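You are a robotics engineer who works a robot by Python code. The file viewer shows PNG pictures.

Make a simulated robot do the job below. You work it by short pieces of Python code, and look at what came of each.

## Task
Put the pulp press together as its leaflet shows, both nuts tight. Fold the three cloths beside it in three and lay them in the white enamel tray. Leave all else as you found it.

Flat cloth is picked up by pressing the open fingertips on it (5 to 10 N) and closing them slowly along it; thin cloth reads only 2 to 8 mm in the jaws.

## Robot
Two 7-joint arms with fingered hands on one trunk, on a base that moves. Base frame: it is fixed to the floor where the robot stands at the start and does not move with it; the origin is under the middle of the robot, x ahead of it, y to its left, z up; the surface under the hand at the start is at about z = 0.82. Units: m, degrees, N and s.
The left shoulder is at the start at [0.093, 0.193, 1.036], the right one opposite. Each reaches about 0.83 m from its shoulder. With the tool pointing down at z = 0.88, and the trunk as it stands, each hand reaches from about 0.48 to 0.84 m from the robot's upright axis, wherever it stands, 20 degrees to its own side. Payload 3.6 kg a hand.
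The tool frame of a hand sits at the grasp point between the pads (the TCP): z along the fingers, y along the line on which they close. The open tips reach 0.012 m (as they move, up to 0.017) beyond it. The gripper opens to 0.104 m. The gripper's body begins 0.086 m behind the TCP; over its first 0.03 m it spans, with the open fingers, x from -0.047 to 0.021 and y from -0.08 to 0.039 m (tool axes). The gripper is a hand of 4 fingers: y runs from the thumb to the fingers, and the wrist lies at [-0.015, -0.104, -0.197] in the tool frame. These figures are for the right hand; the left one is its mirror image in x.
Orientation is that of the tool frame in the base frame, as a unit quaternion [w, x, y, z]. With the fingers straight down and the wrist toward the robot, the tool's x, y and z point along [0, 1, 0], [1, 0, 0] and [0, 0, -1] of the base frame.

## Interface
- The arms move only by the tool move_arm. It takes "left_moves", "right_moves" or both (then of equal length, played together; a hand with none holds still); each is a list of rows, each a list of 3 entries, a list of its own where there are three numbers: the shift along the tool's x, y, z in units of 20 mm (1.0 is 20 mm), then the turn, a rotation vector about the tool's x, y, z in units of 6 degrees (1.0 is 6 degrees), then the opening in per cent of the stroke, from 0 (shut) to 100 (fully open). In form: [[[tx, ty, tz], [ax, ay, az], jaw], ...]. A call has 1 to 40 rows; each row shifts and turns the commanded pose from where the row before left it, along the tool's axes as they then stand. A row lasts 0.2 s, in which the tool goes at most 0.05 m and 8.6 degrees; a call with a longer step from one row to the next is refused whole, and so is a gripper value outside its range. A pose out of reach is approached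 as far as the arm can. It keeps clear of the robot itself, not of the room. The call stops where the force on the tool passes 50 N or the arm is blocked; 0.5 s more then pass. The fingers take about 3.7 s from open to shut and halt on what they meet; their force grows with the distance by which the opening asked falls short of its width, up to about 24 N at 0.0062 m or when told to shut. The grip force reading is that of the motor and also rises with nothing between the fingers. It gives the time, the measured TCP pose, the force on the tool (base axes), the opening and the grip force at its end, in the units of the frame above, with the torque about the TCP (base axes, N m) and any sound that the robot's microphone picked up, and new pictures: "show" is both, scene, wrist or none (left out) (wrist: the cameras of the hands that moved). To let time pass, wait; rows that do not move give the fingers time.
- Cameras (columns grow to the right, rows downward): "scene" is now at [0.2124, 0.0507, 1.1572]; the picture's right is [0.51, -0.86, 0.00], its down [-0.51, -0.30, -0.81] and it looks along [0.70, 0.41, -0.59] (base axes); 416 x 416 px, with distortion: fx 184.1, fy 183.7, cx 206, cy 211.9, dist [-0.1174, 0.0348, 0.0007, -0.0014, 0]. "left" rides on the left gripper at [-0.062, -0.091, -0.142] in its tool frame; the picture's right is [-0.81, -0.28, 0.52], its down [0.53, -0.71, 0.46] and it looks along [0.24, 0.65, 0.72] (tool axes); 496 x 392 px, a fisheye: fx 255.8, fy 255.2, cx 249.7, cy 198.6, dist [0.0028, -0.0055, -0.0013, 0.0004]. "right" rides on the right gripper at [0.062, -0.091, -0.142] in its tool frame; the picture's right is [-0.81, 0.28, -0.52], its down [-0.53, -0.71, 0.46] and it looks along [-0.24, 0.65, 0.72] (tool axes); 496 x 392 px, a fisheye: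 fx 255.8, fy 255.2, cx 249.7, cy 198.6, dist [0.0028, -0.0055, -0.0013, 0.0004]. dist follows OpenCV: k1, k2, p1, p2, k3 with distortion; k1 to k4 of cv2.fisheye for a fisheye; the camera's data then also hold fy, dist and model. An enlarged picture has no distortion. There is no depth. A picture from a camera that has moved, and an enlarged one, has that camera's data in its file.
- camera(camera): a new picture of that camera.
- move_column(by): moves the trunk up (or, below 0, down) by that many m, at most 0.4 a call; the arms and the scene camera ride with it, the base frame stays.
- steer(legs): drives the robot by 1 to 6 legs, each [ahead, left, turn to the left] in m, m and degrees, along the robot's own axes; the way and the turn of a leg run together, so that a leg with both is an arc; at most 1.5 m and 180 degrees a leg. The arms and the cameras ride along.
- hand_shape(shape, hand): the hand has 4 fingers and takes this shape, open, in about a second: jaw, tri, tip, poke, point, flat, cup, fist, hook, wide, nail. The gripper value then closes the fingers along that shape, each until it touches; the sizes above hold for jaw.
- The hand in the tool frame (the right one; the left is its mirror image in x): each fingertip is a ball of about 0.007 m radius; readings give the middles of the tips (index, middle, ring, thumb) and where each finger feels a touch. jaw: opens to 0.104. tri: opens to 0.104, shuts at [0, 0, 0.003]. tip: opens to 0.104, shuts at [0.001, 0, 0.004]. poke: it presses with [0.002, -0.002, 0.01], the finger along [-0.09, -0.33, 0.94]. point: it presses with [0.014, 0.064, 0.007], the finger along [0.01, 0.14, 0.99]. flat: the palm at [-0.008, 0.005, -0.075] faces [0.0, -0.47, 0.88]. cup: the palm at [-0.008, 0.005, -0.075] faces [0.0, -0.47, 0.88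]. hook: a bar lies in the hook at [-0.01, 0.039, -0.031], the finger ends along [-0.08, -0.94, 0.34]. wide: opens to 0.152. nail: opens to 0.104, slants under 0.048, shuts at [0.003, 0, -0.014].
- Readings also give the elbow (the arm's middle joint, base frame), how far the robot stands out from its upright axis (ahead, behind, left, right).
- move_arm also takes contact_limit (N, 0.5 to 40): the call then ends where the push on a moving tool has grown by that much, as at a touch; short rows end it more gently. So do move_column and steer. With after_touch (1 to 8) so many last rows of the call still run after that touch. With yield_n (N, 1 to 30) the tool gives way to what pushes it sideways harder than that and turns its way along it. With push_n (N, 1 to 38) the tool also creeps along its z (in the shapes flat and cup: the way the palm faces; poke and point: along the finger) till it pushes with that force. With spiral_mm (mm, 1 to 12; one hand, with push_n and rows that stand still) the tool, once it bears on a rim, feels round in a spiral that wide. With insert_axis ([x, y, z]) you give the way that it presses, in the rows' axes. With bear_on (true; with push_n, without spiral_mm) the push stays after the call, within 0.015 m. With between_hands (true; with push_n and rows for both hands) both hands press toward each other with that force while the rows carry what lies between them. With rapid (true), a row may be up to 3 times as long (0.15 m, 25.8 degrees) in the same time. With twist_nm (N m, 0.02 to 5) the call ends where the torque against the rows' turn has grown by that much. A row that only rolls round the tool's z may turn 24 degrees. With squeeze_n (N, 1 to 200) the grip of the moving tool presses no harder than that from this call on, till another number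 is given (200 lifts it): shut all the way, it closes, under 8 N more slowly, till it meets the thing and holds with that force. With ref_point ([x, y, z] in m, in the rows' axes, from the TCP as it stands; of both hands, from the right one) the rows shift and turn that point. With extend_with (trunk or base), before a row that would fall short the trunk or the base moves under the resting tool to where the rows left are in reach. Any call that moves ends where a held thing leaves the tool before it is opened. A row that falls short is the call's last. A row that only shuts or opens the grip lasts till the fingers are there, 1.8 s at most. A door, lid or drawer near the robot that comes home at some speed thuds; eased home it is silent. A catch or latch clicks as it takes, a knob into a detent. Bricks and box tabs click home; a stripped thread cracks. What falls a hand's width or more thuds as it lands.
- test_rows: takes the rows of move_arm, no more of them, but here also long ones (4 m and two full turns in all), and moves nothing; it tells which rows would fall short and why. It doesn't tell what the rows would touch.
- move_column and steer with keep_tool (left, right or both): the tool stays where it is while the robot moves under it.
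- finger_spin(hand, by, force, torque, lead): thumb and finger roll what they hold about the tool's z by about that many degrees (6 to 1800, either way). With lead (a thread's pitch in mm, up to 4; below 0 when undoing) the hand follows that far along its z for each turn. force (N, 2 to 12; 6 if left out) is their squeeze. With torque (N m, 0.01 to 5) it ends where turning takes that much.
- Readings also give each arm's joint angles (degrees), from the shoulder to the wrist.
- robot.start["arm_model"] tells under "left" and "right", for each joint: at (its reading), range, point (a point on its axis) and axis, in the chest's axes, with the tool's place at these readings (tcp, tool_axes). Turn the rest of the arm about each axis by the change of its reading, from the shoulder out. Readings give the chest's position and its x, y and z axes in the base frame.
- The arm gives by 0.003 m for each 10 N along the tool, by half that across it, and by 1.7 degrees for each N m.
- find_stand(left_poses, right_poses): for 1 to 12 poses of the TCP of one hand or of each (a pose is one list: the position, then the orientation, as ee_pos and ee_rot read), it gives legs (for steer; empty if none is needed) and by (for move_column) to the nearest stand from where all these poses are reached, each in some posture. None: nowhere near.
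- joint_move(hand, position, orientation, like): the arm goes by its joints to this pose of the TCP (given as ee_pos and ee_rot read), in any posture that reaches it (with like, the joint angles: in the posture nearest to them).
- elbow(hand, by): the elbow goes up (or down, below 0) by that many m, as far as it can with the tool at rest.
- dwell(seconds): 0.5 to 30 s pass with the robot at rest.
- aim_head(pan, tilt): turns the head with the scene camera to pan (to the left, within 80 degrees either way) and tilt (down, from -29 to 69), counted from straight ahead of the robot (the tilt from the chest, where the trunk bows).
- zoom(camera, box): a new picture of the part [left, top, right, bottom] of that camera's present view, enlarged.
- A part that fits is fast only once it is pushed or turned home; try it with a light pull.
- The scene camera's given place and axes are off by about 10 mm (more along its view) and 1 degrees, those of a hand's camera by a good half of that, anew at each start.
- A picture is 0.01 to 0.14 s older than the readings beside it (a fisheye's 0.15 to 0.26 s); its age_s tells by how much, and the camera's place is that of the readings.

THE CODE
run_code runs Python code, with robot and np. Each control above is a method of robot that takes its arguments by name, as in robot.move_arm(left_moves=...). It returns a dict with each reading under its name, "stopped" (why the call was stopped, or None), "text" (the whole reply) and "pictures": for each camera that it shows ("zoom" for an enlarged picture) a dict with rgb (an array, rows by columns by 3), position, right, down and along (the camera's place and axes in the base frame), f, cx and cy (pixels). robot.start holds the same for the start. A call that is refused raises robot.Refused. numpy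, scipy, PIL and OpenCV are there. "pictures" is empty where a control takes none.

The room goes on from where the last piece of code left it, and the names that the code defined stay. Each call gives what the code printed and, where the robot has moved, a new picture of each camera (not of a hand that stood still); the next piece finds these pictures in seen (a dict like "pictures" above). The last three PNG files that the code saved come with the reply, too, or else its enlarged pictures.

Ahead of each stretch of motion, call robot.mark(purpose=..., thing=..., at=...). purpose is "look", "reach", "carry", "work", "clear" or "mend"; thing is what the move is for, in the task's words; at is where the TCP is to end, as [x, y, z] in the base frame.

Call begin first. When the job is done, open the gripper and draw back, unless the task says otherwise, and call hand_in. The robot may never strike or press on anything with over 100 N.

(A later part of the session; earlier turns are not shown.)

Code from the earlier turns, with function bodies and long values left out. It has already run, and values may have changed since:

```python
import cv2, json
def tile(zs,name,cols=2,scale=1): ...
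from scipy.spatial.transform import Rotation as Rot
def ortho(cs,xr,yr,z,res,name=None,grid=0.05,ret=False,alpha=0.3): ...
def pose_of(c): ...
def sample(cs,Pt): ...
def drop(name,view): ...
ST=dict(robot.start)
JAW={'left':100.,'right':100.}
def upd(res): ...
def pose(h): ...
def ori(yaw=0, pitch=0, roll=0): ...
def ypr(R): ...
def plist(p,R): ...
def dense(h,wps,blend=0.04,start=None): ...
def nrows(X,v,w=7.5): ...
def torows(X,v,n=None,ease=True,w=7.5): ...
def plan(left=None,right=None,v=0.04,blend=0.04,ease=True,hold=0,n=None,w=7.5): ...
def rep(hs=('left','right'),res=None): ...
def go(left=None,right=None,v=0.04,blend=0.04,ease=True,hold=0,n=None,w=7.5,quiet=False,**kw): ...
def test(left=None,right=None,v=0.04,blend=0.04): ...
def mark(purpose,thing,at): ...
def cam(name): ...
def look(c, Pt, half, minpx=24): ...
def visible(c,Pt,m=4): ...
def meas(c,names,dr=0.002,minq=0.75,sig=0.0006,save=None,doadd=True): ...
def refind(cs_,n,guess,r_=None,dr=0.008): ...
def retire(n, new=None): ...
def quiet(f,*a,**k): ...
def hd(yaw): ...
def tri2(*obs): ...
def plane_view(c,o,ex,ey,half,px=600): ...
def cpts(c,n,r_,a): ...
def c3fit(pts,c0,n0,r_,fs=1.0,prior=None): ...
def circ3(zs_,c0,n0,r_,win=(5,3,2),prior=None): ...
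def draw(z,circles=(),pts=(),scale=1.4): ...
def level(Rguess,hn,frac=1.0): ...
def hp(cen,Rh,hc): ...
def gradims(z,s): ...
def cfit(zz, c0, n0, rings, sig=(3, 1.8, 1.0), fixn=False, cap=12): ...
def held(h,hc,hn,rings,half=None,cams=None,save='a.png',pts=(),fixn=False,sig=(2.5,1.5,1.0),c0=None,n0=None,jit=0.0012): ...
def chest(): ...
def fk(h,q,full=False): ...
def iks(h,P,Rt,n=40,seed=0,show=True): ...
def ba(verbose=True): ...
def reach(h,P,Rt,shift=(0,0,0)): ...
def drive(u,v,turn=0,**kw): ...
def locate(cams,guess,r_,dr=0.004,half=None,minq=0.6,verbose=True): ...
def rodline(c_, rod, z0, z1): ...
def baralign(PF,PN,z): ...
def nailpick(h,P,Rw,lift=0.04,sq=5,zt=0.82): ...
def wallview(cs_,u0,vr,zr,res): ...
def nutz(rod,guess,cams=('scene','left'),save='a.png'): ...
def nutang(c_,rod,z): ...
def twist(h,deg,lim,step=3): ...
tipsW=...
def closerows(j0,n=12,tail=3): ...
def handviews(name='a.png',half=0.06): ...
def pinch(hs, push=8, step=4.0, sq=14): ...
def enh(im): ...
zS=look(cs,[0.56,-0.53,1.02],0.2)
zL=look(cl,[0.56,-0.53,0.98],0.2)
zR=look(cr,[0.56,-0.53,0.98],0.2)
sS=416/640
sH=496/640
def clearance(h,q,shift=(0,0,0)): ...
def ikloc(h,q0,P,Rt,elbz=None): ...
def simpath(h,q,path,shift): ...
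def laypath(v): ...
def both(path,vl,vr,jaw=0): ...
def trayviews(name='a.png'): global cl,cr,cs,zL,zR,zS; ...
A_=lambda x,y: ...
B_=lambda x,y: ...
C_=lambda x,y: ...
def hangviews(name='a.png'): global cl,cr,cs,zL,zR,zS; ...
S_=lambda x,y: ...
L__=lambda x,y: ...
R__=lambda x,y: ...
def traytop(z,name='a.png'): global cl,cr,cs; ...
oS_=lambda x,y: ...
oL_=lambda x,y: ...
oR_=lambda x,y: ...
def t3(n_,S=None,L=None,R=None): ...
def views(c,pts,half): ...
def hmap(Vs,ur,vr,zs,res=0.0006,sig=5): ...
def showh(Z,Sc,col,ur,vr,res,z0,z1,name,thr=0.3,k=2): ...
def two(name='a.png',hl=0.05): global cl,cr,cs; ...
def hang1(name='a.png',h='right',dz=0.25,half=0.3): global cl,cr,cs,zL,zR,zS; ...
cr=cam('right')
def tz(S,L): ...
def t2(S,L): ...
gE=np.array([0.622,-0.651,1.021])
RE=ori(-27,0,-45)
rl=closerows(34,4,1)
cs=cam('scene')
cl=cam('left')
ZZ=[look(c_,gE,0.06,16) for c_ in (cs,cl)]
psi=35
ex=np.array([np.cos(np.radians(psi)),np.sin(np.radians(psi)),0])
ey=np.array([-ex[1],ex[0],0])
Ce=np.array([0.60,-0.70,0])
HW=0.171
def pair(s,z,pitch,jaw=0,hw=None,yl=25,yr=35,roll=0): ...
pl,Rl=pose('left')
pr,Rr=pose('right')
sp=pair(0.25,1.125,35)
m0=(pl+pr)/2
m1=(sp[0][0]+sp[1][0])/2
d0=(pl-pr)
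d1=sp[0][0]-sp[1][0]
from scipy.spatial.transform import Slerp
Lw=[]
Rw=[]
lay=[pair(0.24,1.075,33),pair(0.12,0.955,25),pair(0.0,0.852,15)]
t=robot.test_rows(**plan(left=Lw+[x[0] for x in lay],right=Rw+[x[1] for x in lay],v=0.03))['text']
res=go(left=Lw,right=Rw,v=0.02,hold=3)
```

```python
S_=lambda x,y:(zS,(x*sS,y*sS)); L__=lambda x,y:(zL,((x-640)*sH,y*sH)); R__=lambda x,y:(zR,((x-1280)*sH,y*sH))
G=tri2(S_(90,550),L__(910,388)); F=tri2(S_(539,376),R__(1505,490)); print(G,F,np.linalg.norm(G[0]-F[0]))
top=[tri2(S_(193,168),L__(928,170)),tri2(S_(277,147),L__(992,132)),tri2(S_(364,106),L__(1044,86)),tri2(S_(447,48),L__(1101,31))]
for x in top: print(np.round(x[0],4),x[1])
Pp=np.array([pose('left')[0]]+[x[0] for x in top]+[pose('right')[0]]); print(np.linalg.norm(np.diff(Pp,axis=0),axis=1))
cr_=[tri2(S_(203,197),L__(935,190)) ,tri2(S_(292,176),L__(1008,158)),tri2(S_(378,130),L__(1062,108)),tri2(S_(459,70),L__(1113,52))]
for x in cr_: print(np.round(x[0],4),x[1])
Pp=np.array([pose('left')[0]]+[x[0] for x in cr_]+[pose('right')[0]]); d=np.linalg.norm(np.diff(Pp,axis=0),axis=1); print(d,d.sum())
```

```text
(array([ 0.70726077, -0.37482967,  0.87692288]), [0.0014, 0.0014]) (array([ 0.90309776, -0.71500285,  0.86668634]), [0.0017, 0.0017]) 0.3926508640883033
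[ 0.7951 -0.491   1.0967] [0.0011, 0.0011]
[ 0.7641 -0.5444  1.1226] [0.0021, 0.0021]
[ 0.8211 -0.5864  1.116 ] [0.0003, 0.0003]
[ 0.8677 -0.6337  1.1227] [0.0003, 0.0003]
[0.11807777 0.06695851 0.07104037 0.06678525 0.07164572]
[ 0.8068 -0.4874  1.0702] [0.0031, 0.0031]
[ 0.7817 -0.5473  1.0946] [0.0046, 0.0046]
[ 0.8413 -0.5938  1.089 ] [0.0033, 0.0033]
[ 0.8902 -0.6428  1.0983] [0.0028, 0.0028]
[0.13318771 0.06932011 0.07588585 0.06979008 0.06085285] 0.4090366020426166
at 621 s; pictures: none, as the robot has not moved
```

```python
HW=0.1755
lay=[pair(0.245,1.085,34),pair(0.225,1.058,32),pair(0.10,0.94,22),pair(-0.005,0.856,12),pair(-0.025,0.848,10)]
kw=dict(left=[x[0] for x in lay],right=[x[1] for x in lay])
t=robot.test_rows(**plan(**kw,v=0.018,blend=0.025))['text']; print(t.split('\n')[0])
mark('work','orange cloth',lay[-1][1][0])
if 'every row' in t: res=go(**kw,v=0.018,blend=0.025)
def flatviews(name='a.png'):
    global cs,cl,cr
    cs=cam('scene');cl=cam('left');cr=cam('right')
    zs=[look(cs,[u,v,0.82],0.13) for u in(0.53,0.7,0.87) for v in (-0.45,-0.62,-0.8)]
    ortho(zs,(0.40,1.0),(-0.94,-0.30),0.823,0.0006,name,grid=0.05,alpha=0.15)
flatviews()
```

```text
every row is in reach
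left p [ 0.4784 -0.5715  0.8493] ypr [25.3  9.7 -0.2] F [ 0.5 -0.4  0.3] M [0.08 0.07 0.07] gap 0.0 grip 14.1 jaw q [11.6, 20.1, -62.4, 117.0, -35.6, -97.7, 83.8]
right p [ 0.6807 -0.8587  0.8478] ypr [34.9 10.3 -0.1] F [0.5 0.5 0. ] M [-0.07  0.03 -0.01] gap 0.006 grip 14.1 jaw q [24.8, 35.3, -21.7, 82.6, 61.6, -44.0, -32.7]
t 627.6 stopped: None | ["left joints allow a turn about the tool's z of: [340.0, -30.0]", "right joints allow a turn about the tool's z of: [200.0, -90.0]"]
at 628 s; pictures: scene, right, left, a.png
```

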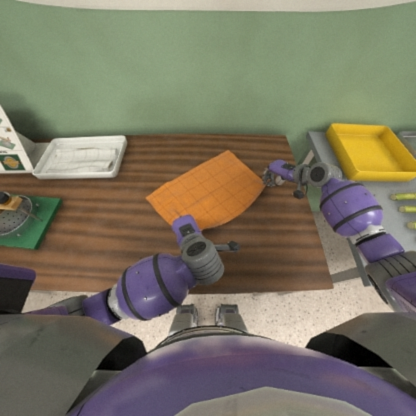

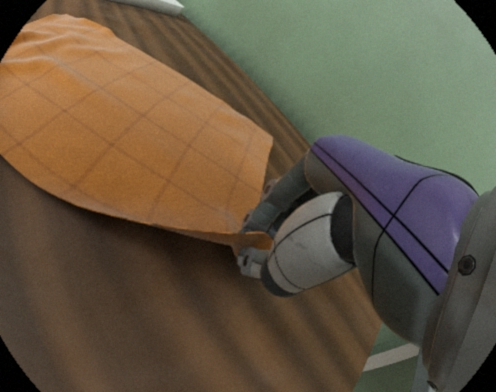

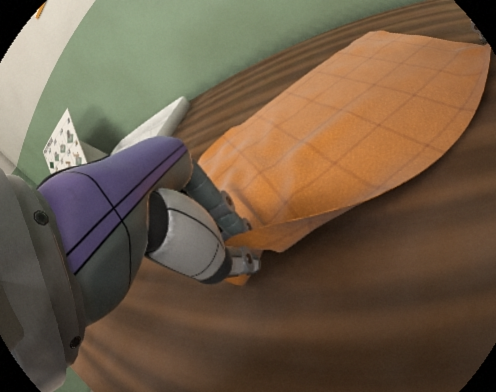

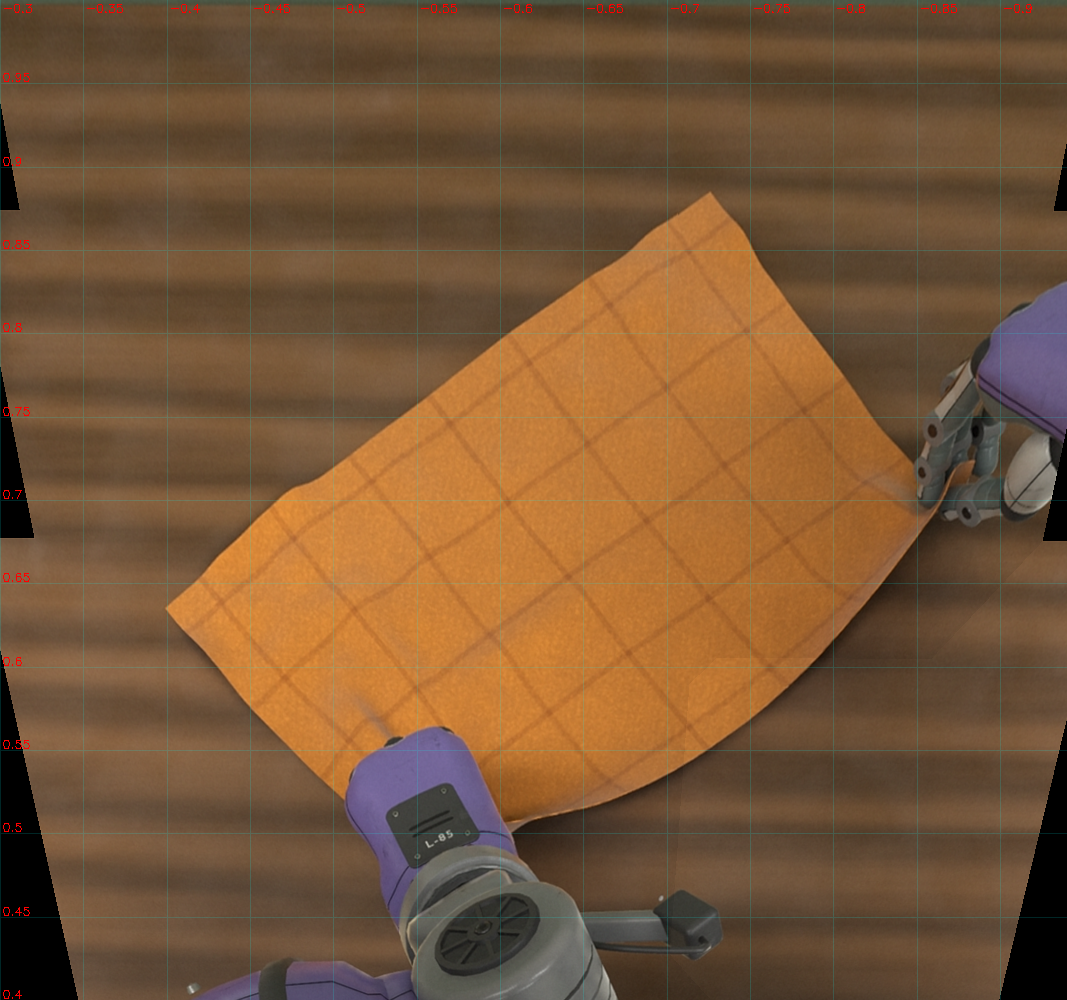

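```python
pl,Rl=pose('left'); pr,Rr=pose('right')
mark('clear','orange cloth',pr+[0,0,0.06])
res=go(left=[(pl-ex*0.008+ey*0.006+[0,0,0.002],Rl,34)],right=[(pr-ex*0.008-ey*0.006+[0,0,0.002],Rr,34)],n=7,ease=False,quiet=True)
res=go(left=[(pl-ex*0.012+ey*0.012+[0,0,0.06],ori(15,8),50)],right=[(pr-ex*0.012-ey*0.012+[0,0,0.06],ori(25,8),50)],v=0.02)
flatviews()
gL=np.array([0.697,-0.520,0.84]); gR=np.array([0.524,-0.652,0.84]); RP=ori(-52.6,-0.3)
kw=dict(left=[(gL+[0,0,0.07],RP,62),(gL,RP,62)],right=[(gR+[0,0,0.07],RP,62),(gR,RP,62)])
print(robot.test_rows(**plan(**kw,v=0.04))['text'])
for h in('left','right'): simpath(h,ST[h+'_joint angles'],[(w[0],w[1]) for w in kw[h]],np.zeros(3))
```

```text
left p [ 0.4619 -0.5687  0.9097] ypr [14.8  8.2  0.3] F [ 0.4 -0.1 -0.1] M [0.05 0.04 0.03] gap 0.051 grip 0.0 jaw q [14.1, 25.7, -64.0, 132.9, -30.1, -102.6, 72.8]
right p [ 0.6778 -0.8766  0.9081] ypr [25.   7.7 -0.1] F [0.3 0.3 0.1] M [-0.06  0.03 -0.03] gap 0.0507 grip 0.1 jaw q [23.8, 38.8, -17.5, 96.1, 48.0, -53.7, -9.6]
t 630.8 stopped: None | ["left joints allow a turn about the tool's z of: [340.0, -20.0]", "right joints allow a turn about the tool's z of: [210.0, -160.0]"]
every row is in reach
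left fingertips at the last pose, as now bent (base frame): [[0.863, -0.253, 0.836], [0.872, -0.239, 0.836], [0.881, -0.224, 0.84], [0.809, -0.213, 0.837]]
right fingertips at the last pose, as now bent (base frame): [[0.756, -0.429, 0.836], [0.747, -0.443, 0.836], [0.738, -0.458, 0.84], [0.696, -0.399, 0.837]]
[ 0.697 -0.52   0.91 ] q [ 42  25 -31  83  53 -69 -29] elb [ 0.379 -0.322  1.075] clr 0.239 err 0.0
[ 0.697 -0.52   0.84 ] q [ 40  21 -32  72  54 -59 -37] elb [ 0.372 -0.339  1.062] clr 0.252 err 0.0
[ 0.524 -0.652  0.91 ] q [  15   -8  -43  108  -43 -114   76] elb [ 0.25  -0.761  1.003] clr 0.452 err 0.0
[ 0.524 -0.652  0.84 ] q [  12   -6  -42   97  -40 -103   85] elb [ 0.235 -0.769  0.999] clr 0.448 err 0.0
at 631 s; pictures: scene, right, left, a.png
```

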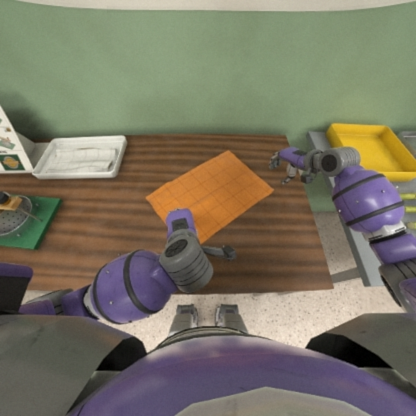

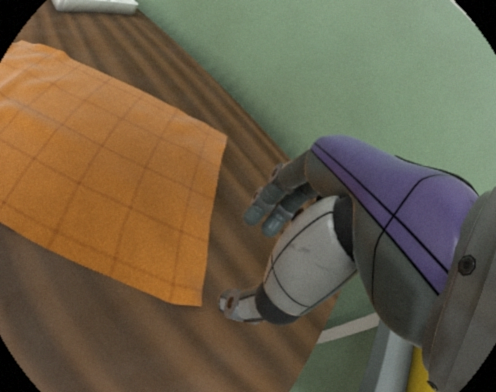

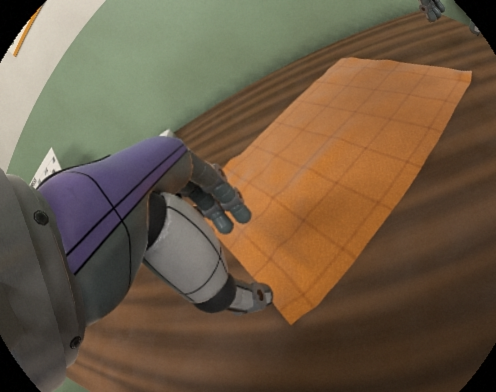

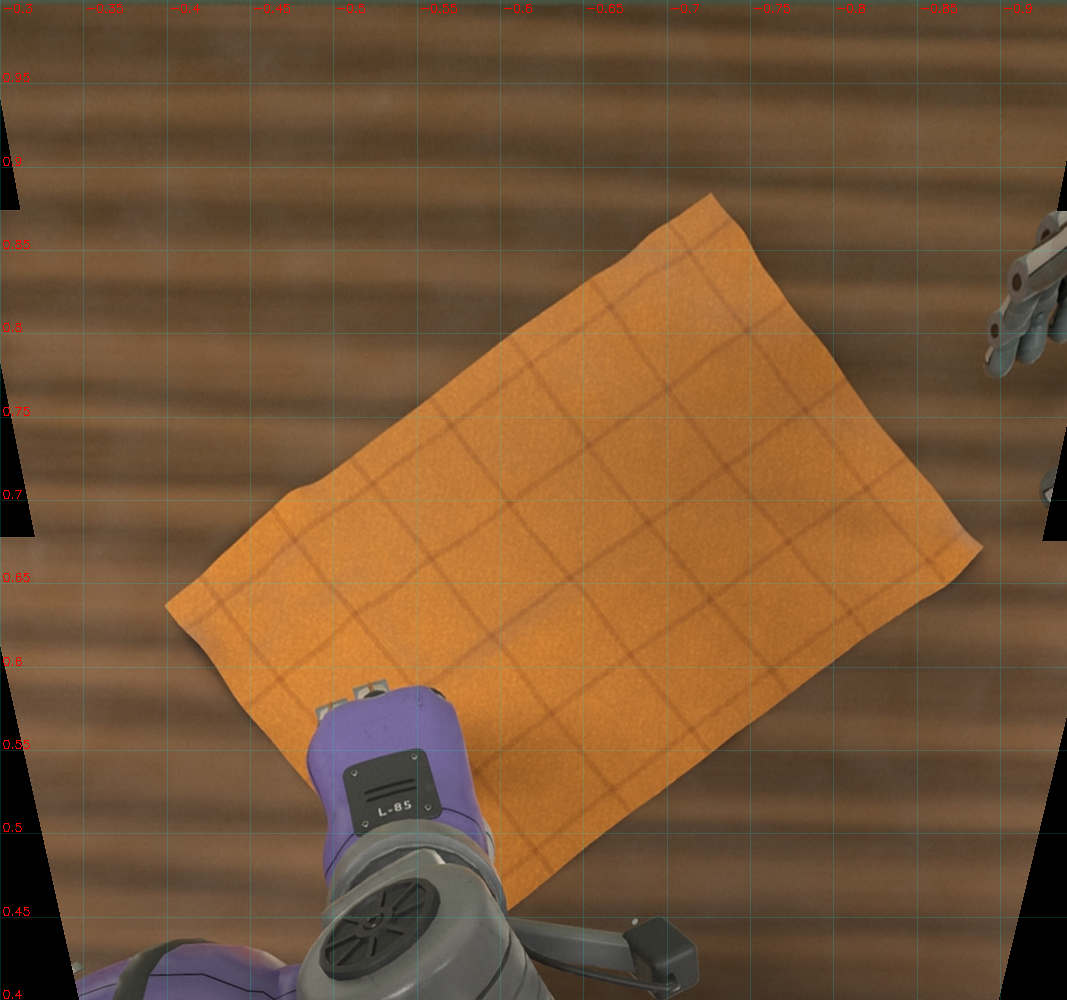

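```python
gL=np.array([0.694,-0.520,0.84]); gR=np.array([0.528,-0.650,0.84]); RP=ori(-52.3,-0.3)
pl,Rl=pose('left'); pr,Rr=pose('right')
kw=dict(left=[(pl*0.45+gL*0.55+[0,0.02,0.035],ori(-25,4),50),(gL+[0,0,0.04],RP,50),(gL,RP,50)],right=[(pr*0.55+gR*0.45+[0,-0.02,0.025],ori(-10,4),50),(gR+[0,0,0.04],RP,50),(gR,RP,50)])
m=plan(**kw,v=0.035,blend=0.03); t=robot.test_rows(**m)['text']; print(t.split('\n')[0])
mark('reach','orange cloth',gR-[0,0,0.009])
if 'every row' in t:
    res=go(**kw,v=0.035,blend=0.03)
    res=go(left=[(gL-[0,0,0.007],RP,50)],right=[(gR-[0,0,0.007],RP,50)],v=0.008,contact_limit=5)
    print(np.round(tipsW('left'),4)); print(np.round(tipsW('right'),4))
    ok=all(np.linalg.norm(pose(h)[0][:2]-g[:2])<0.004 and (pose(h)[1].inv()*RP).magnitude()<0.03 for h,g in(('left',gL),('right',gR)))
    if ok:
        mark('work','orange cloth',gR-[0,0,0.009])
        res=pinch(('left','right'))
    handviews(half=0.05)
```

```text
every row is in reach
left p [ 0.6939 -0.52    0.8402] ypr [-52.4  -0.    0. ] F [ 0.5 -0.3 -0.4] M [0.04 0.05 0.  ] gap 0.051 grip 0.2 jaw q [54.7, 33.9, -66.4, 72.9, 71.7, -41.3, -24.8]
right p [ 0.5278 -0.6493  0.8405] ypr [-52.   -0.2   0.1] F [0.5 0.1 0.4] M [-0.02  0.07 -0.02] gap 0.0513 grip 0.0 jaw q [18.6, -0.6, -49.8, 96.5, -30.8, -107.9, 92.1]
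t 634.8 stopped: None | ["left joints allow a turn about the tool's z of: [50.0, -60.0]", "right joints allow a turn about the tool's z of: [0.0, -300.0]"]
left p [ 0.6942 -0.5199  0.8329] ypr [-52.2  -0.5   0.1] F [ 0.5 -0.5 -0.2] M [0.09 0.06 0.01] gap 0.051 grip 0.0 jaw q [54.4, 33.1, -66.5, 71.4, 71.3, -41.0, -25.1]
right p [ 0.5277 -0.6506  0.833 ] ypr [-52.5  -0.2   0.1] F [ 0.3  0.3 -0.1] M [-0.06  0.02 -0.03] gap 0.0513 grip 0.0 jaw q [18.3, -0.7, -49.5, 95.2, -30.9, -106.8, 93.0]
t 635.5 stopped: None | ["left joints allow a turn about the tool's z of: [50.0, -60.0]", "right joints allow a turn about the tool's z of: [0.0, -300.0]"]
[[ 0.71   -0.5491  0.8282]
 [ 0.7233 -0.5393  0.8288]
 [ 0.7365 -0.5287  0.8331]
 [ 0.6731 -0.4924  0.8306]]
[[ 0.5524 -0.673   0.8282]
 [ 0.5396 -0.6836  0.8291]
 [ 0.5254 -0.6934  0.8328]
 [ 0.5072 -0.6243  0.8301]]
0 None [(0.0099, 14.1), (0.0114, 13.8)] 641.2
left p [ 0.6953 -0.5208  0.8311] ypr [-52.1  -0.1   0.2] F [-0.2 -0.5  8.7] M [-0.07  0.05 -0.03] gap 0.0099 grip 14.1 jaw q [54.2, 32.6, -66.2, 70.4, 71.8, -40.5, -26.2]
right p [ 0.5287 -0.6505  0.8321] ypr [-52.6  -0.1   0.2] F [ 0.5 -0.5  9.4] M [-0.08  0.01 -0.05] gap 0.0114 grip 13.8 jaw q [18.4, -1.0, -49.3, 94.6, -31.1, -106.4, 93.1]
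t 641.2 stopped: None | ['left_mean force: [0.82, -0.32, 7.64]', 'right_mean force: [0.68, -0.33, 7.84]', "left joints allow a turn about the tool's z of: [50.0, -60.0]", "right joints allow a turn about the tool's z of: [0.0, -300.0]"]
[[-0.0053, 0.0107, 0.0032], [0.0108, 0.0106, 0.0031], [0.0268, 0.0091, 0.0002], [-0.0016, -0.0037, 0.0]]
[[0.0057, 0.0128, 0.0022], [-0.0109, 0.0124, 0.0027], [-0.0285, 0.009, -0.0006], [0.0018, -0.0021, -0.0001]]
at 641 s; pictures: scene, right, left, a.png
```

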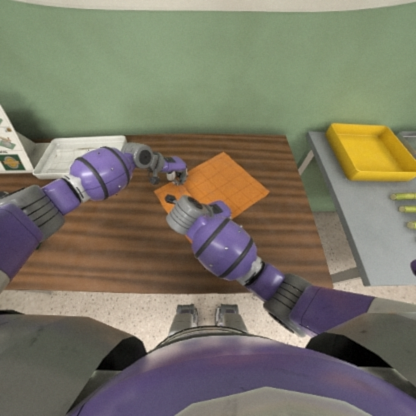

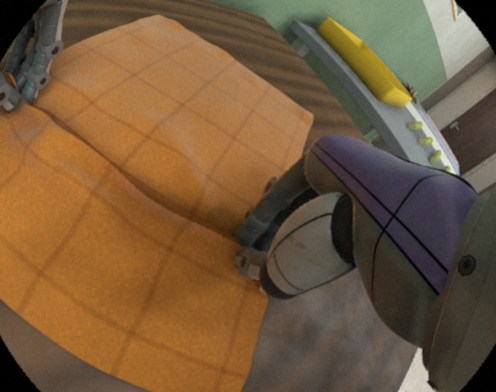

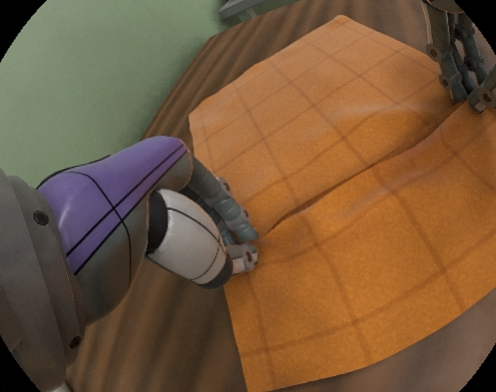

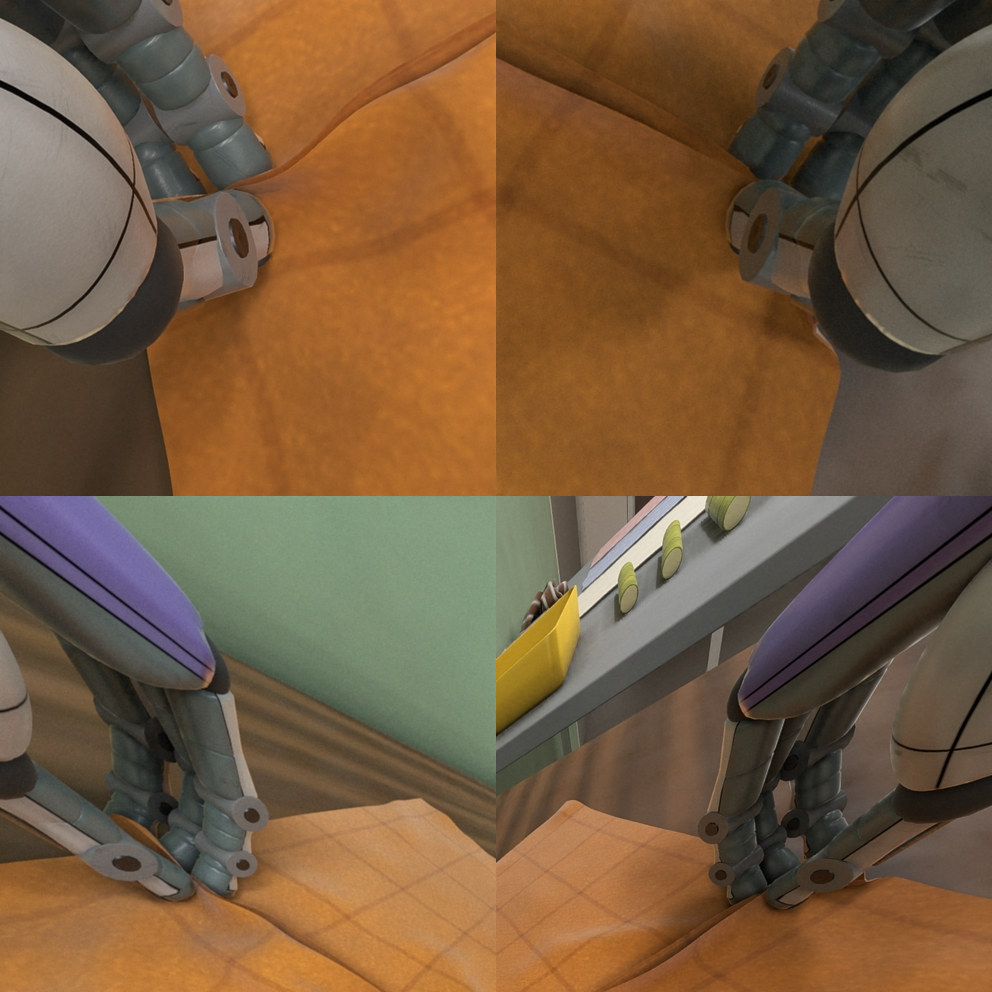

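```python
pl,Rl=pose('left'); pr,Rr=pose('right'); ax=np.array([0.61,-0.79,0])
mark('carry','orange cloth',pr+[0,0,0.055]+ax*0.015)
kw=dict(left=[(pl+[0,0,0.018],RP,0),(pl+[0,0,0.055]+ax*0.015,ori(-50,3),0)],right=[(pr+[0,0,0.018],RP,0),(pr+[0,0,0.055]+ax*0.015,ori(-48,3),0)])
t=robot.test_rows(**plan(**kw,v=0.01,blend=0.02))['text']; print(t.split('\n')[0])
res=go(**kw,v=0.01,blend=0.02)
handviews(half=0.08)
for h in('left','right'): print(np.round(ST[h+'_fingertips'],4).tolist())
```

```text
every row is in reach
left p [ 0.7032 -0.5314  0.8809] ypr [-50.1   2.3  -0.3] F [ 0.5 -0.4 -0.6] M [0.05 0.05 0.01] gap 0.0063 grip 14.0 jaw q [56.1, 35.4, -64.2, 78.8, 68.3, -43.4, -17.2]
right p [ 0.5374 -0.6623  0.8837] ypr [-47.8   2.6  -0.3] F [ 0.3  0.4 -0.1] M [-0.07  0.01 -0.05] gap 0.0099 grip 13.8 jaw q [20.6, 1.4, -50.4, 104.2, -32.4, -112.4, 84.4]
t 644.1 stopped: None | ["left joints allow a turn about the tool's z of: [60.0, -60.0]", "right joints allow a turn about the tool's z of: [0.0, -310.0]"]
[[-0.007, 0.0113, 0.0042], [0.0102, 0.0098, 0.0035], [0.0267, 0.0065, -0.0001], [-0.0002, -0.0031, 0.0014]]
[[0.0053, 0.0119, 0.0039], [-0.0105, 0.0116, 0.0032], [-0.0285, 0.0079, -0.0003], [0.0015, -0.0022, 0.0003]]
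at 644 s; pictures: scene, right, left, a.png
```

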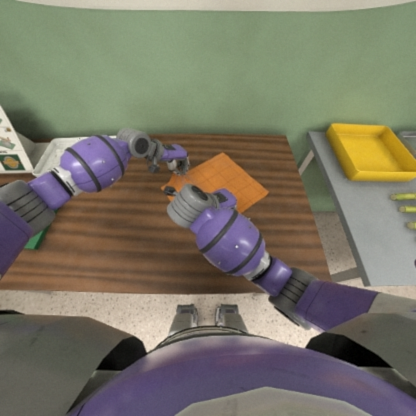

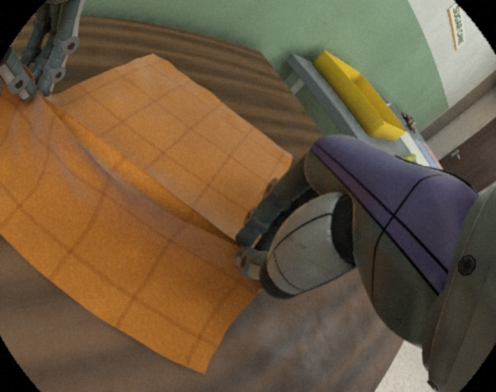

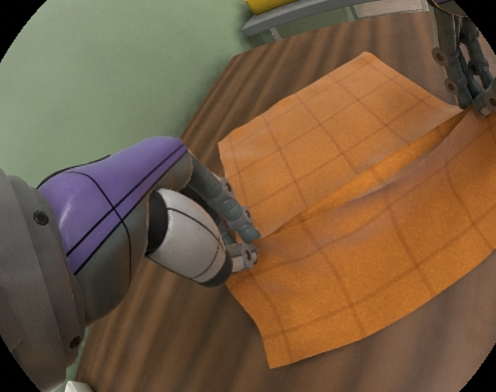

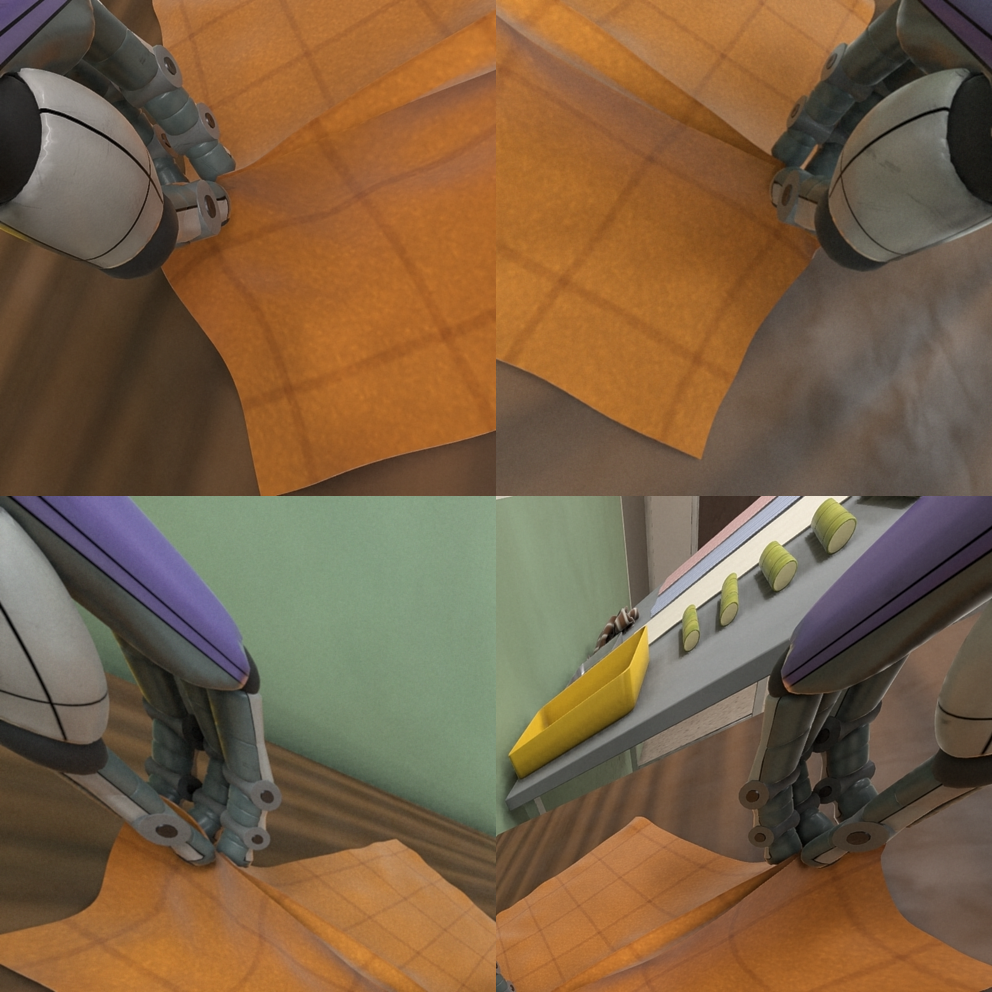

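```python
pl,Rl=pose('left'); pr,Rr=pose('right'); m0=(pl+pr)/2; hw=np.linalg.norm(pl-pr)/2; print(m0,hw)
def pr2(c,ps,yaw,pitch,hw):
    e=np.array([-np.sin(np.radians(ps)),np.cos(np.radians(ps)),0]); c=np.array(c)
    return (c+e*hw,ori(yaw,pitch),0),(c-e*hw,ori(yaw,pitch),0)
W=[pr2([0.675,-0.66,0.97],-44,-34,14,hw+0.0005),pr2([0.73,-0.68,1.08],-25,-18,22,hw+0.001),pr2([0.755,-0.627,1.168],0,0,25,hw+0.0015)]
kw=dict(left=[x[0] for x in W],right=[x[1] for x in W])
t=robot.test_rows(**plan(**kw,v=0.018))['text']; print(t.split('\n')[0])
for h in('left','right'): simpath(h,ST[h+'_joint angles'],[(w[0],w[1]) for w in kw[h]],np.zeros(3))
mark('carry','orange cloth',[0.78,-0.19,1.168])
if 'every row' in t:
    res=go(**kw,v=0.018)
    for h in('left','right'): print(np.round(fk(h,ST[h+'_joint angles'],True)[2][3],3))
    hangviews()
```

```text
[ 0.62031626 -0.59685079  0.8823    ] 0.10558865942893683
every row is in reach
[ 0.749 -0.584  0.97 ] q [ 54  30 -53  89  41 -48  13] elb [ 0.411 -0.304  1.116] clr 0.224 err 0.0
[ 0.775 -0.583  1.08 ] q [ 56  26 -45  99  22 -63  33] elb [ 0.427 -0.322  1.124] clr 0.237 err 0.0
[ 0.755 -0.52   1.168] q [ 60  28 -40 112  13 -86  45] elb [ 0.435 -0.309  1.144] clr 0.231 err 0.0
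[ 0.601 -0.736  0.97 ] q [  29   15  -48  119  -27 -109   69] elb [ 0.317 -0.884  1.023] clr 0.529 err 0.0
[ 0.685 -0.777  1.08 ] q [ 41  24 -38 122  -9 -98  53] elb [ 0.371 -0.935  1.071] clr 0.607 err 0.0
[ 0.755 -0.734  1.168] q [ 57  21 -34 111   9 -87  38] elb [ 0.431 -0.922  1.123] clr 0.634 err 0.0
left p [ 0.7549 -0.5195  1.1688] ypr [ 0.3 25.3 -0.1] F [ 0.5 -1.3  1. ] M [0.07 0.16 0.06] gap 0.0063 grip 14.5 jaw q [62.9, 30.8, -44.0, 112.5, 14.9, -84.6, 49.0]
right p [ 0.7551 -0.7339  1.1689] ypr [-0.  25.3 -0. ] F [0.1 1.3 0.2] M [-0.06  0.01 -0.06] gap 0.0099 grip 14.1 jaw q [54.9, 19.0, -31.5, 111.5, 7.0, -87.2, 35.2]
t 650.1 stopped: None | ["left joints allow a turn about the tool's z of: [210.0, -50.0]", "right joints allow a turn about the tool's z of: [80.0, -210.0]"]
[ 0.437 -0.296  1.157]
[ 0.428 -0.911  1.114]
at 651 s; pictures: scene, right, left, a.png
```

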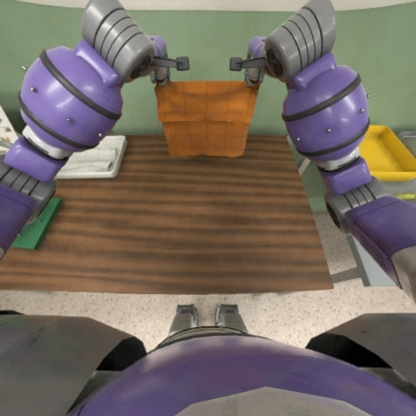

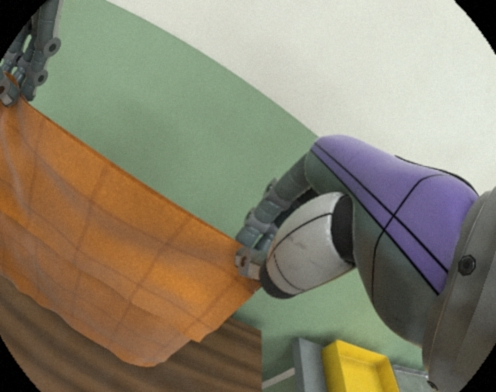

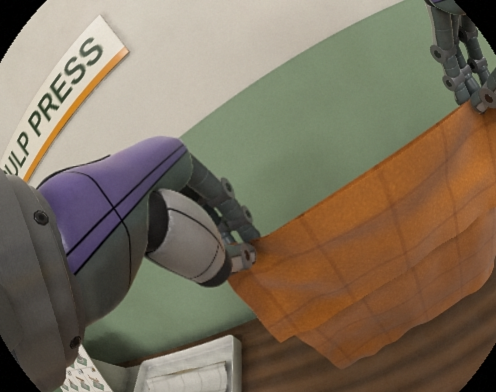

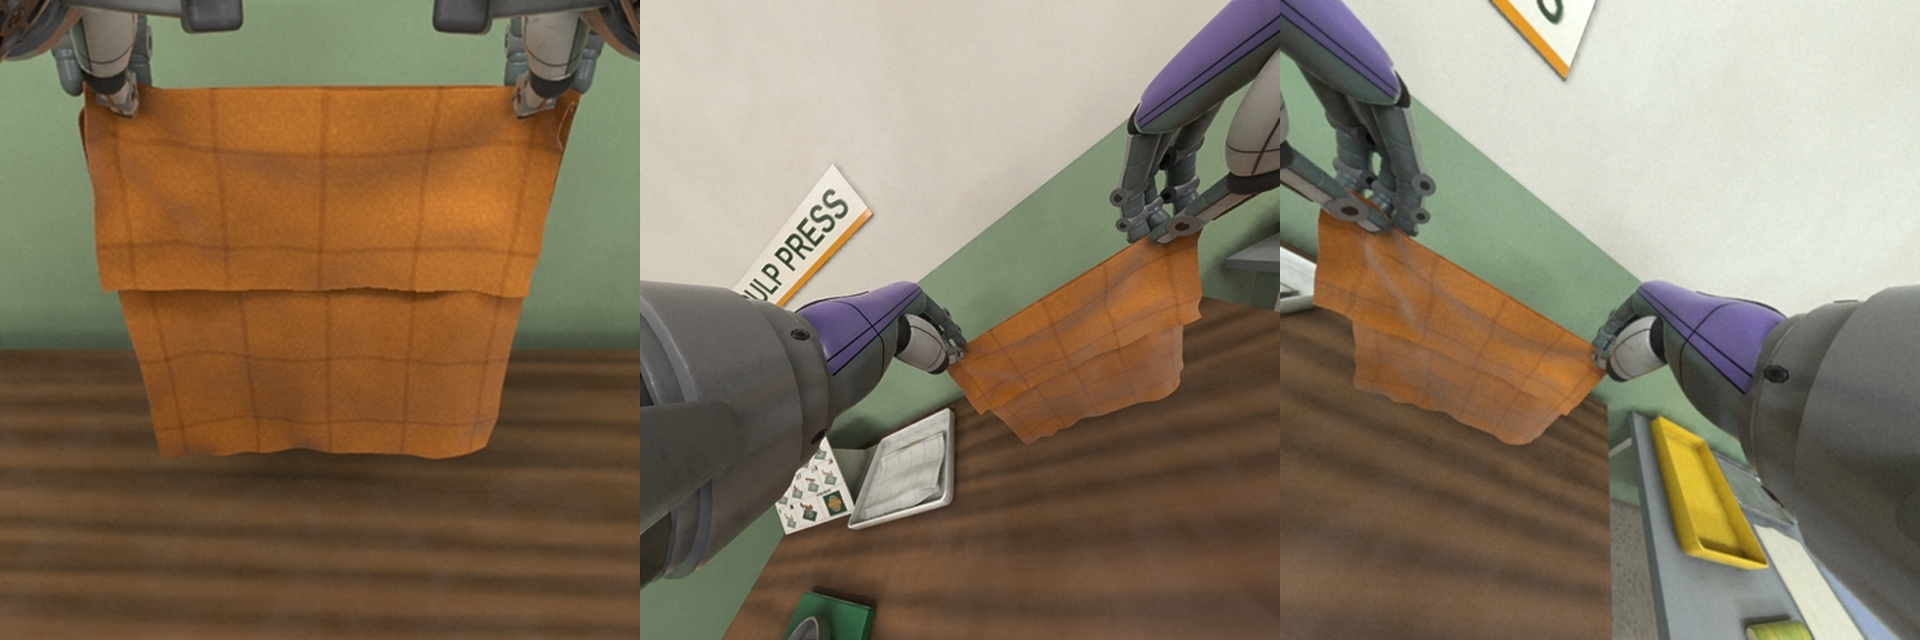

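```python
S_=lambda x,y:(zS,(x*sS,y*sS)); L__=lambda x,y:(zL,((x-640)*sH,y*sH)); R__=lambda x,y:(zR,((x-1280)*sH,y*sH))
print('long L',tri2(S_(162,458),L__(1026,445),R__(1355,388)))
print('long R',tri2(S_(488,446),L__(1180,385),R__(1533,439)))
print('short L',tri2(S_(103,291),L__(980,415),R__(1313,305)))
print('short R',tri2(S_(528,297),L__(1200,316),R__(1567,417)))
mark('carry','orange cloth',[0.78,0.025,1.168])
res=upd(robot.elbow(hand='left',by=0.085)); print(res['stopped'],np.round(fk('left',ST['left_joint angles'],True)[2][3],3))
if not res['stopped']:
    res=drive(0.215,-0.082)
hangviews('b.png')
a=look(cl,[0.80,-0.085,0.87],0.15);b=look(cr,[0.80,-0.085,0.87],0.15);c=look(cs,[0.80,-0.085,0.87],0.17)
tile([enh(cv2.resize(x['rgb'],(640,640),interpolation=cv2.INTER_CUBIC)) for x in (c,a,b)],'a.png',3,1)
```

```text
long L (array([ 0.75934877, -0.49580432,  0.90576031]), [0.0007, 0.0012, 0.0005])
long R (array([ 0.7749118 , -0.76326596,  0.90016929]), [0.0026, 0.0073, 0.0048])
short L (array([ 0.74365051, -0.4862963 ,  1.06336849]), [0.0004, 0.0007, 0.0006])
short R (array([ 0.7509405 , -0.76059732,  1.05435105]), [0.0008, 0.0014, 0.002])
None [ 0.445 -0.253  1.243]
robot at [ 0.215 -0.092] -0.2
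left p [0.7798 0.0212 1.1686] ypr [ 0.5 25.3 -0.2] F [ 0.7 -1.5  1. ] M [0.09 0.19 0.07] gap 0.0063 grip 14.2 jaw q [82.5, 41.4, -70.1, 112.6, 24.1, -77.7, 68.6]
right p [ 0.7809 -0.1938  1.1685] ypr [ 0.2 25.3  0. ] F [0.3 1.5 0.3] M [-0.07  0.05 -0.05] gap 0.0099 grip 14.2 jaw q [54.7, 19.1, -31.5, 111.6, 7.0, -87.1, 35.3]
t 657.2 stopped: None | []
at 658 s; pictures: scene, right, left, b.png, a.png
```

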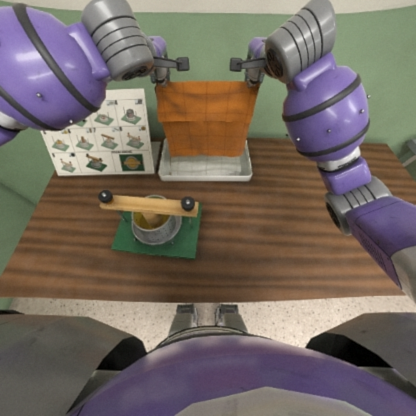

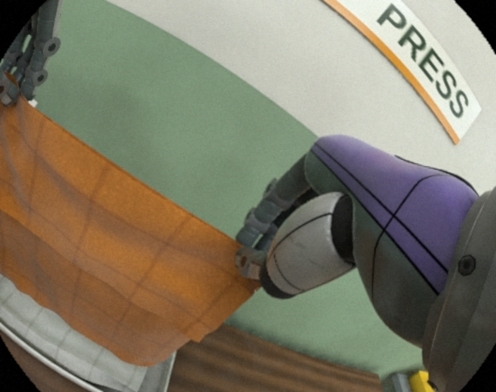

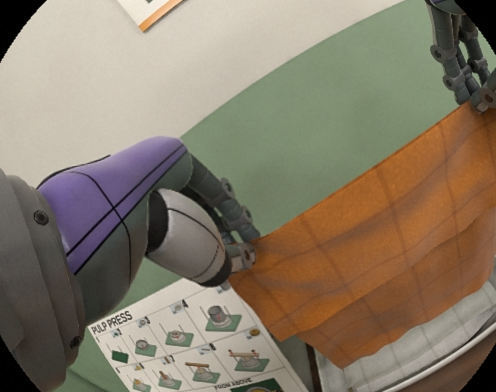

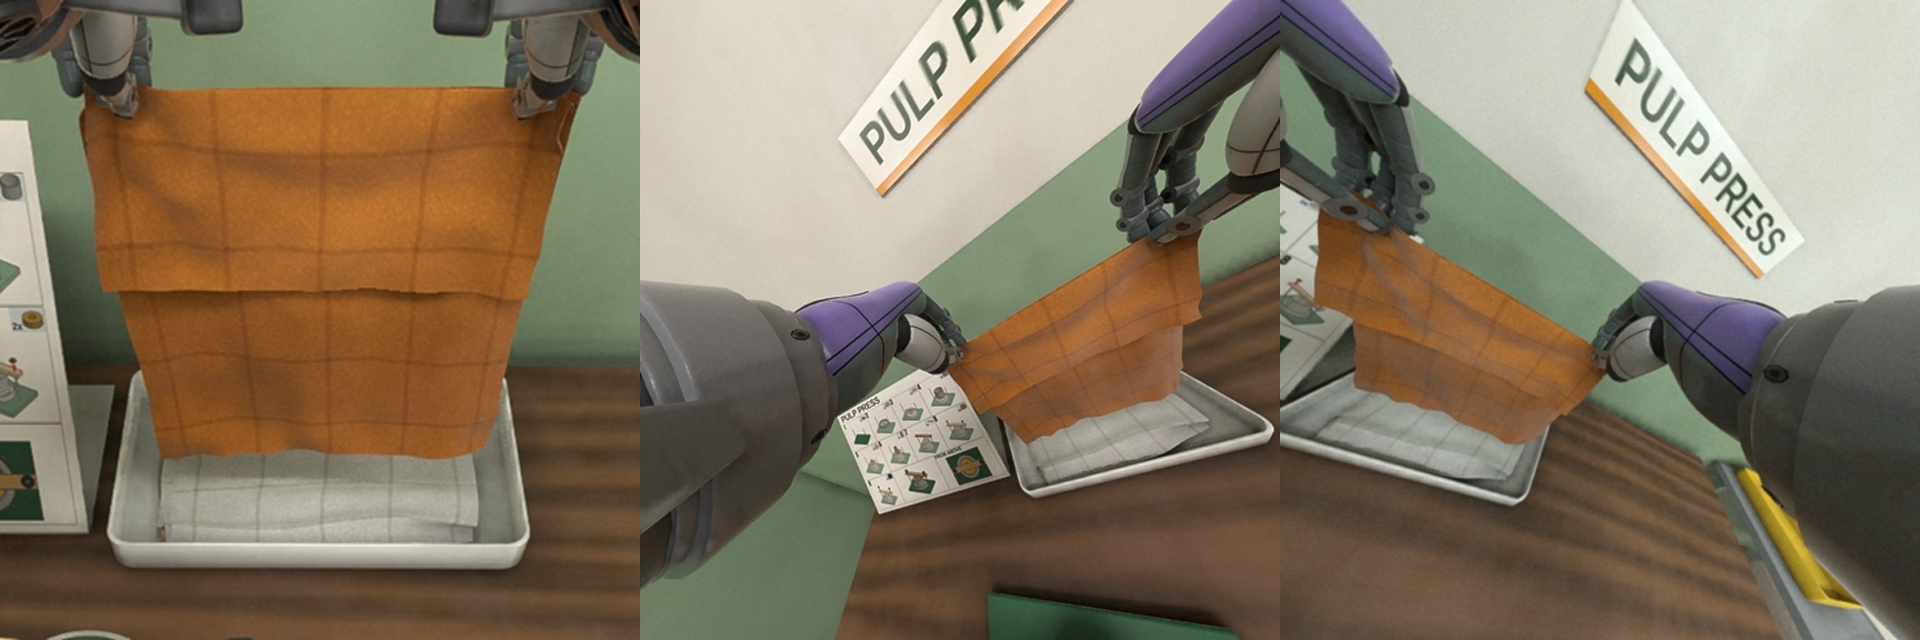

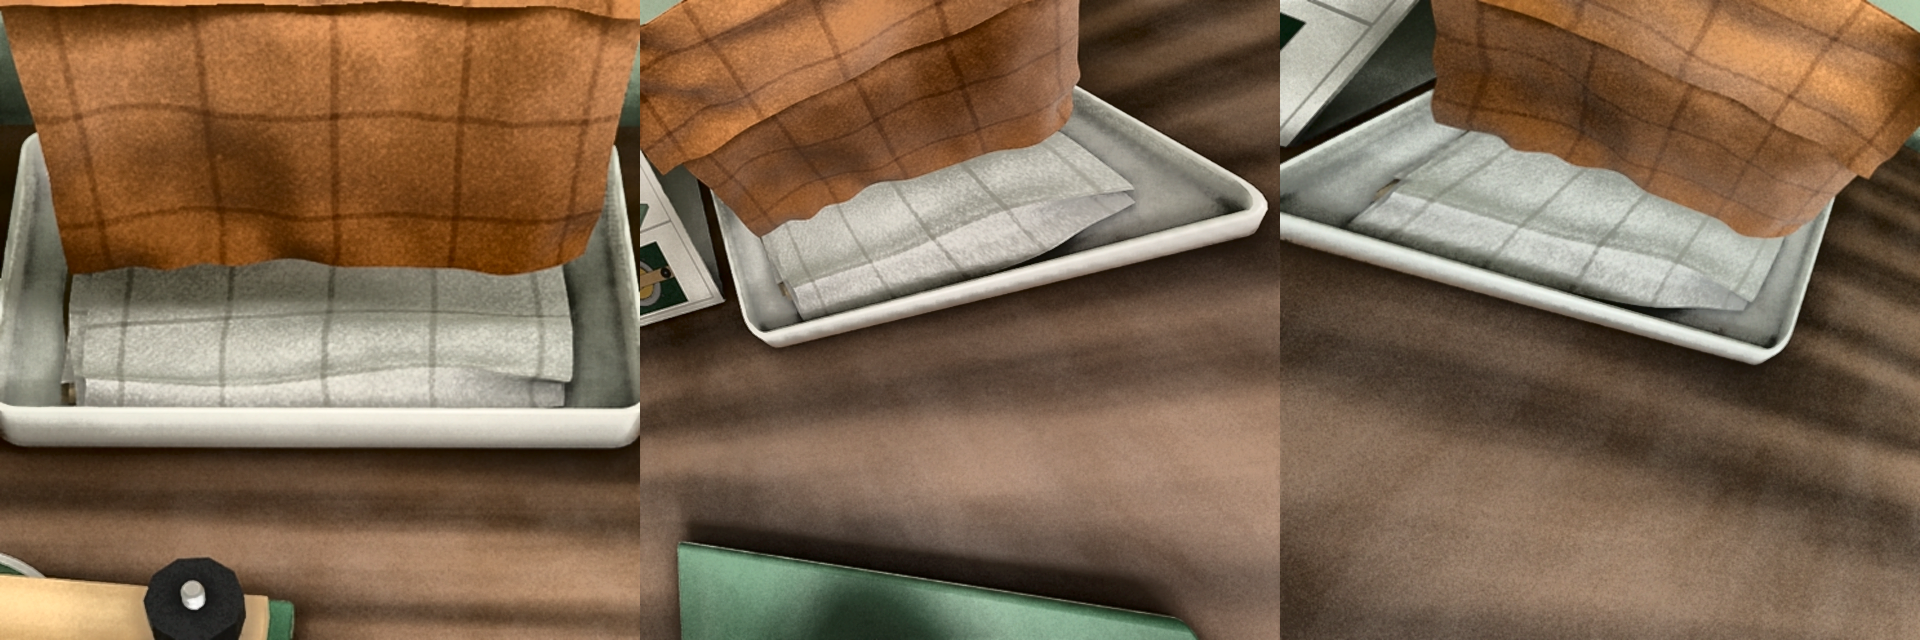

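```python
A_=lambda x,y:(a,((x-640)*sH,y*sH)); B_=lambda x,y:(b,((x-1280)*sH,y*sH)); C_=lambda x,y:(c,(x*sS,y*sS))
print(tri2(C_(571,381),A_(1134,190),B_(1752,302)))
print(tri2(C_(563,403),A_(1134,203),B_(1745,309)))
print(tri2(C_(86,380),A_(794,286),B_(1392,193)))
print(tri2(C_(327,313),A_(905,205),B_(1577,200)))
print(tri2(C_(325,370),A_(935,237),B_(1560,222)))
```

```text
(array([ 0.7650915 , -0.2212082 ,  0.84465322]), [0.0008, 0.0017, 0.0012])
(array([ 0.76412385, -0.22040101,  0.82746388]), [0.0008, 0.0019, 0.002])
(array([0.76411799, 0.04279685, 0.84798739]), [0.0003, 0.0013, 0.001])
(array([ 0.76838993, -0.07557083,  0.90525276]), [0.0143, 0.0055, 0.0145])
(array([ 0.75805251, -0.07633955,  0.87787388]), [0.0145, 0.0075, 0.0193])
at 658 s; pictures: none, as the robot has not moved
```

```python
vl,vr=0.025,-0.188
mark('work','orange cloth',[0.903,vl,0.98])
kw=both([(0.758,1.135,25),(0.772,1.107,25),(0.903,0.98,28)],vl,vr)
t=robot.test_rows(**plan(**kw,v=0.016,blend=0.02))['text']; print(t.split('\n')[0])
if 'every row' in t:
    res=go(**kw,v=0.016,blend=0.02)
print('clr',clearance('left',ST['left_joint angles']))
trayviews()
zs=[look(cs,[0.85,v,0.84],0.11) for v in (-0.2,-0.083,0.04)]
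ortho(zs,(0.70,1.0),(-0.29,0.13),0.85,0.0005,'b.png',grid=0.02,alpha=0.12);
```

```text
every row is in reach
left p [0.9027 0.0245 0.9792] ypr [-0.2 28.1  0.1] F [ 0.4 -0.4  1.3] M [0.08 0.2  0.06] gap 0.0063 grip 14.2 jaw q [69.7, 24.1, -76.3, 65.3, 1.9, -41.0, 75.9]
right p [ 0.9026 -0.1877  0.9806] ypr [ 0.3 28.1 -0.2] F [0.3 0.3 0.2] M [-0.05  0.03 -0.04] gap 0.0099 grip 14.5 jaw q [52.7, 10.0, -37.1, 64.0, -7.7, -41.1, 43.4]
t 661.9 stopped: None | ["left joints allow a turn about the tool's z of: [80.0, -70.0]", "right joints allow a turn about the tool's z of: [70.0, -40.0]"]
clr 0.07928664248563733
at 662 s; pictures: scene, right, left, a.png, b.png
```

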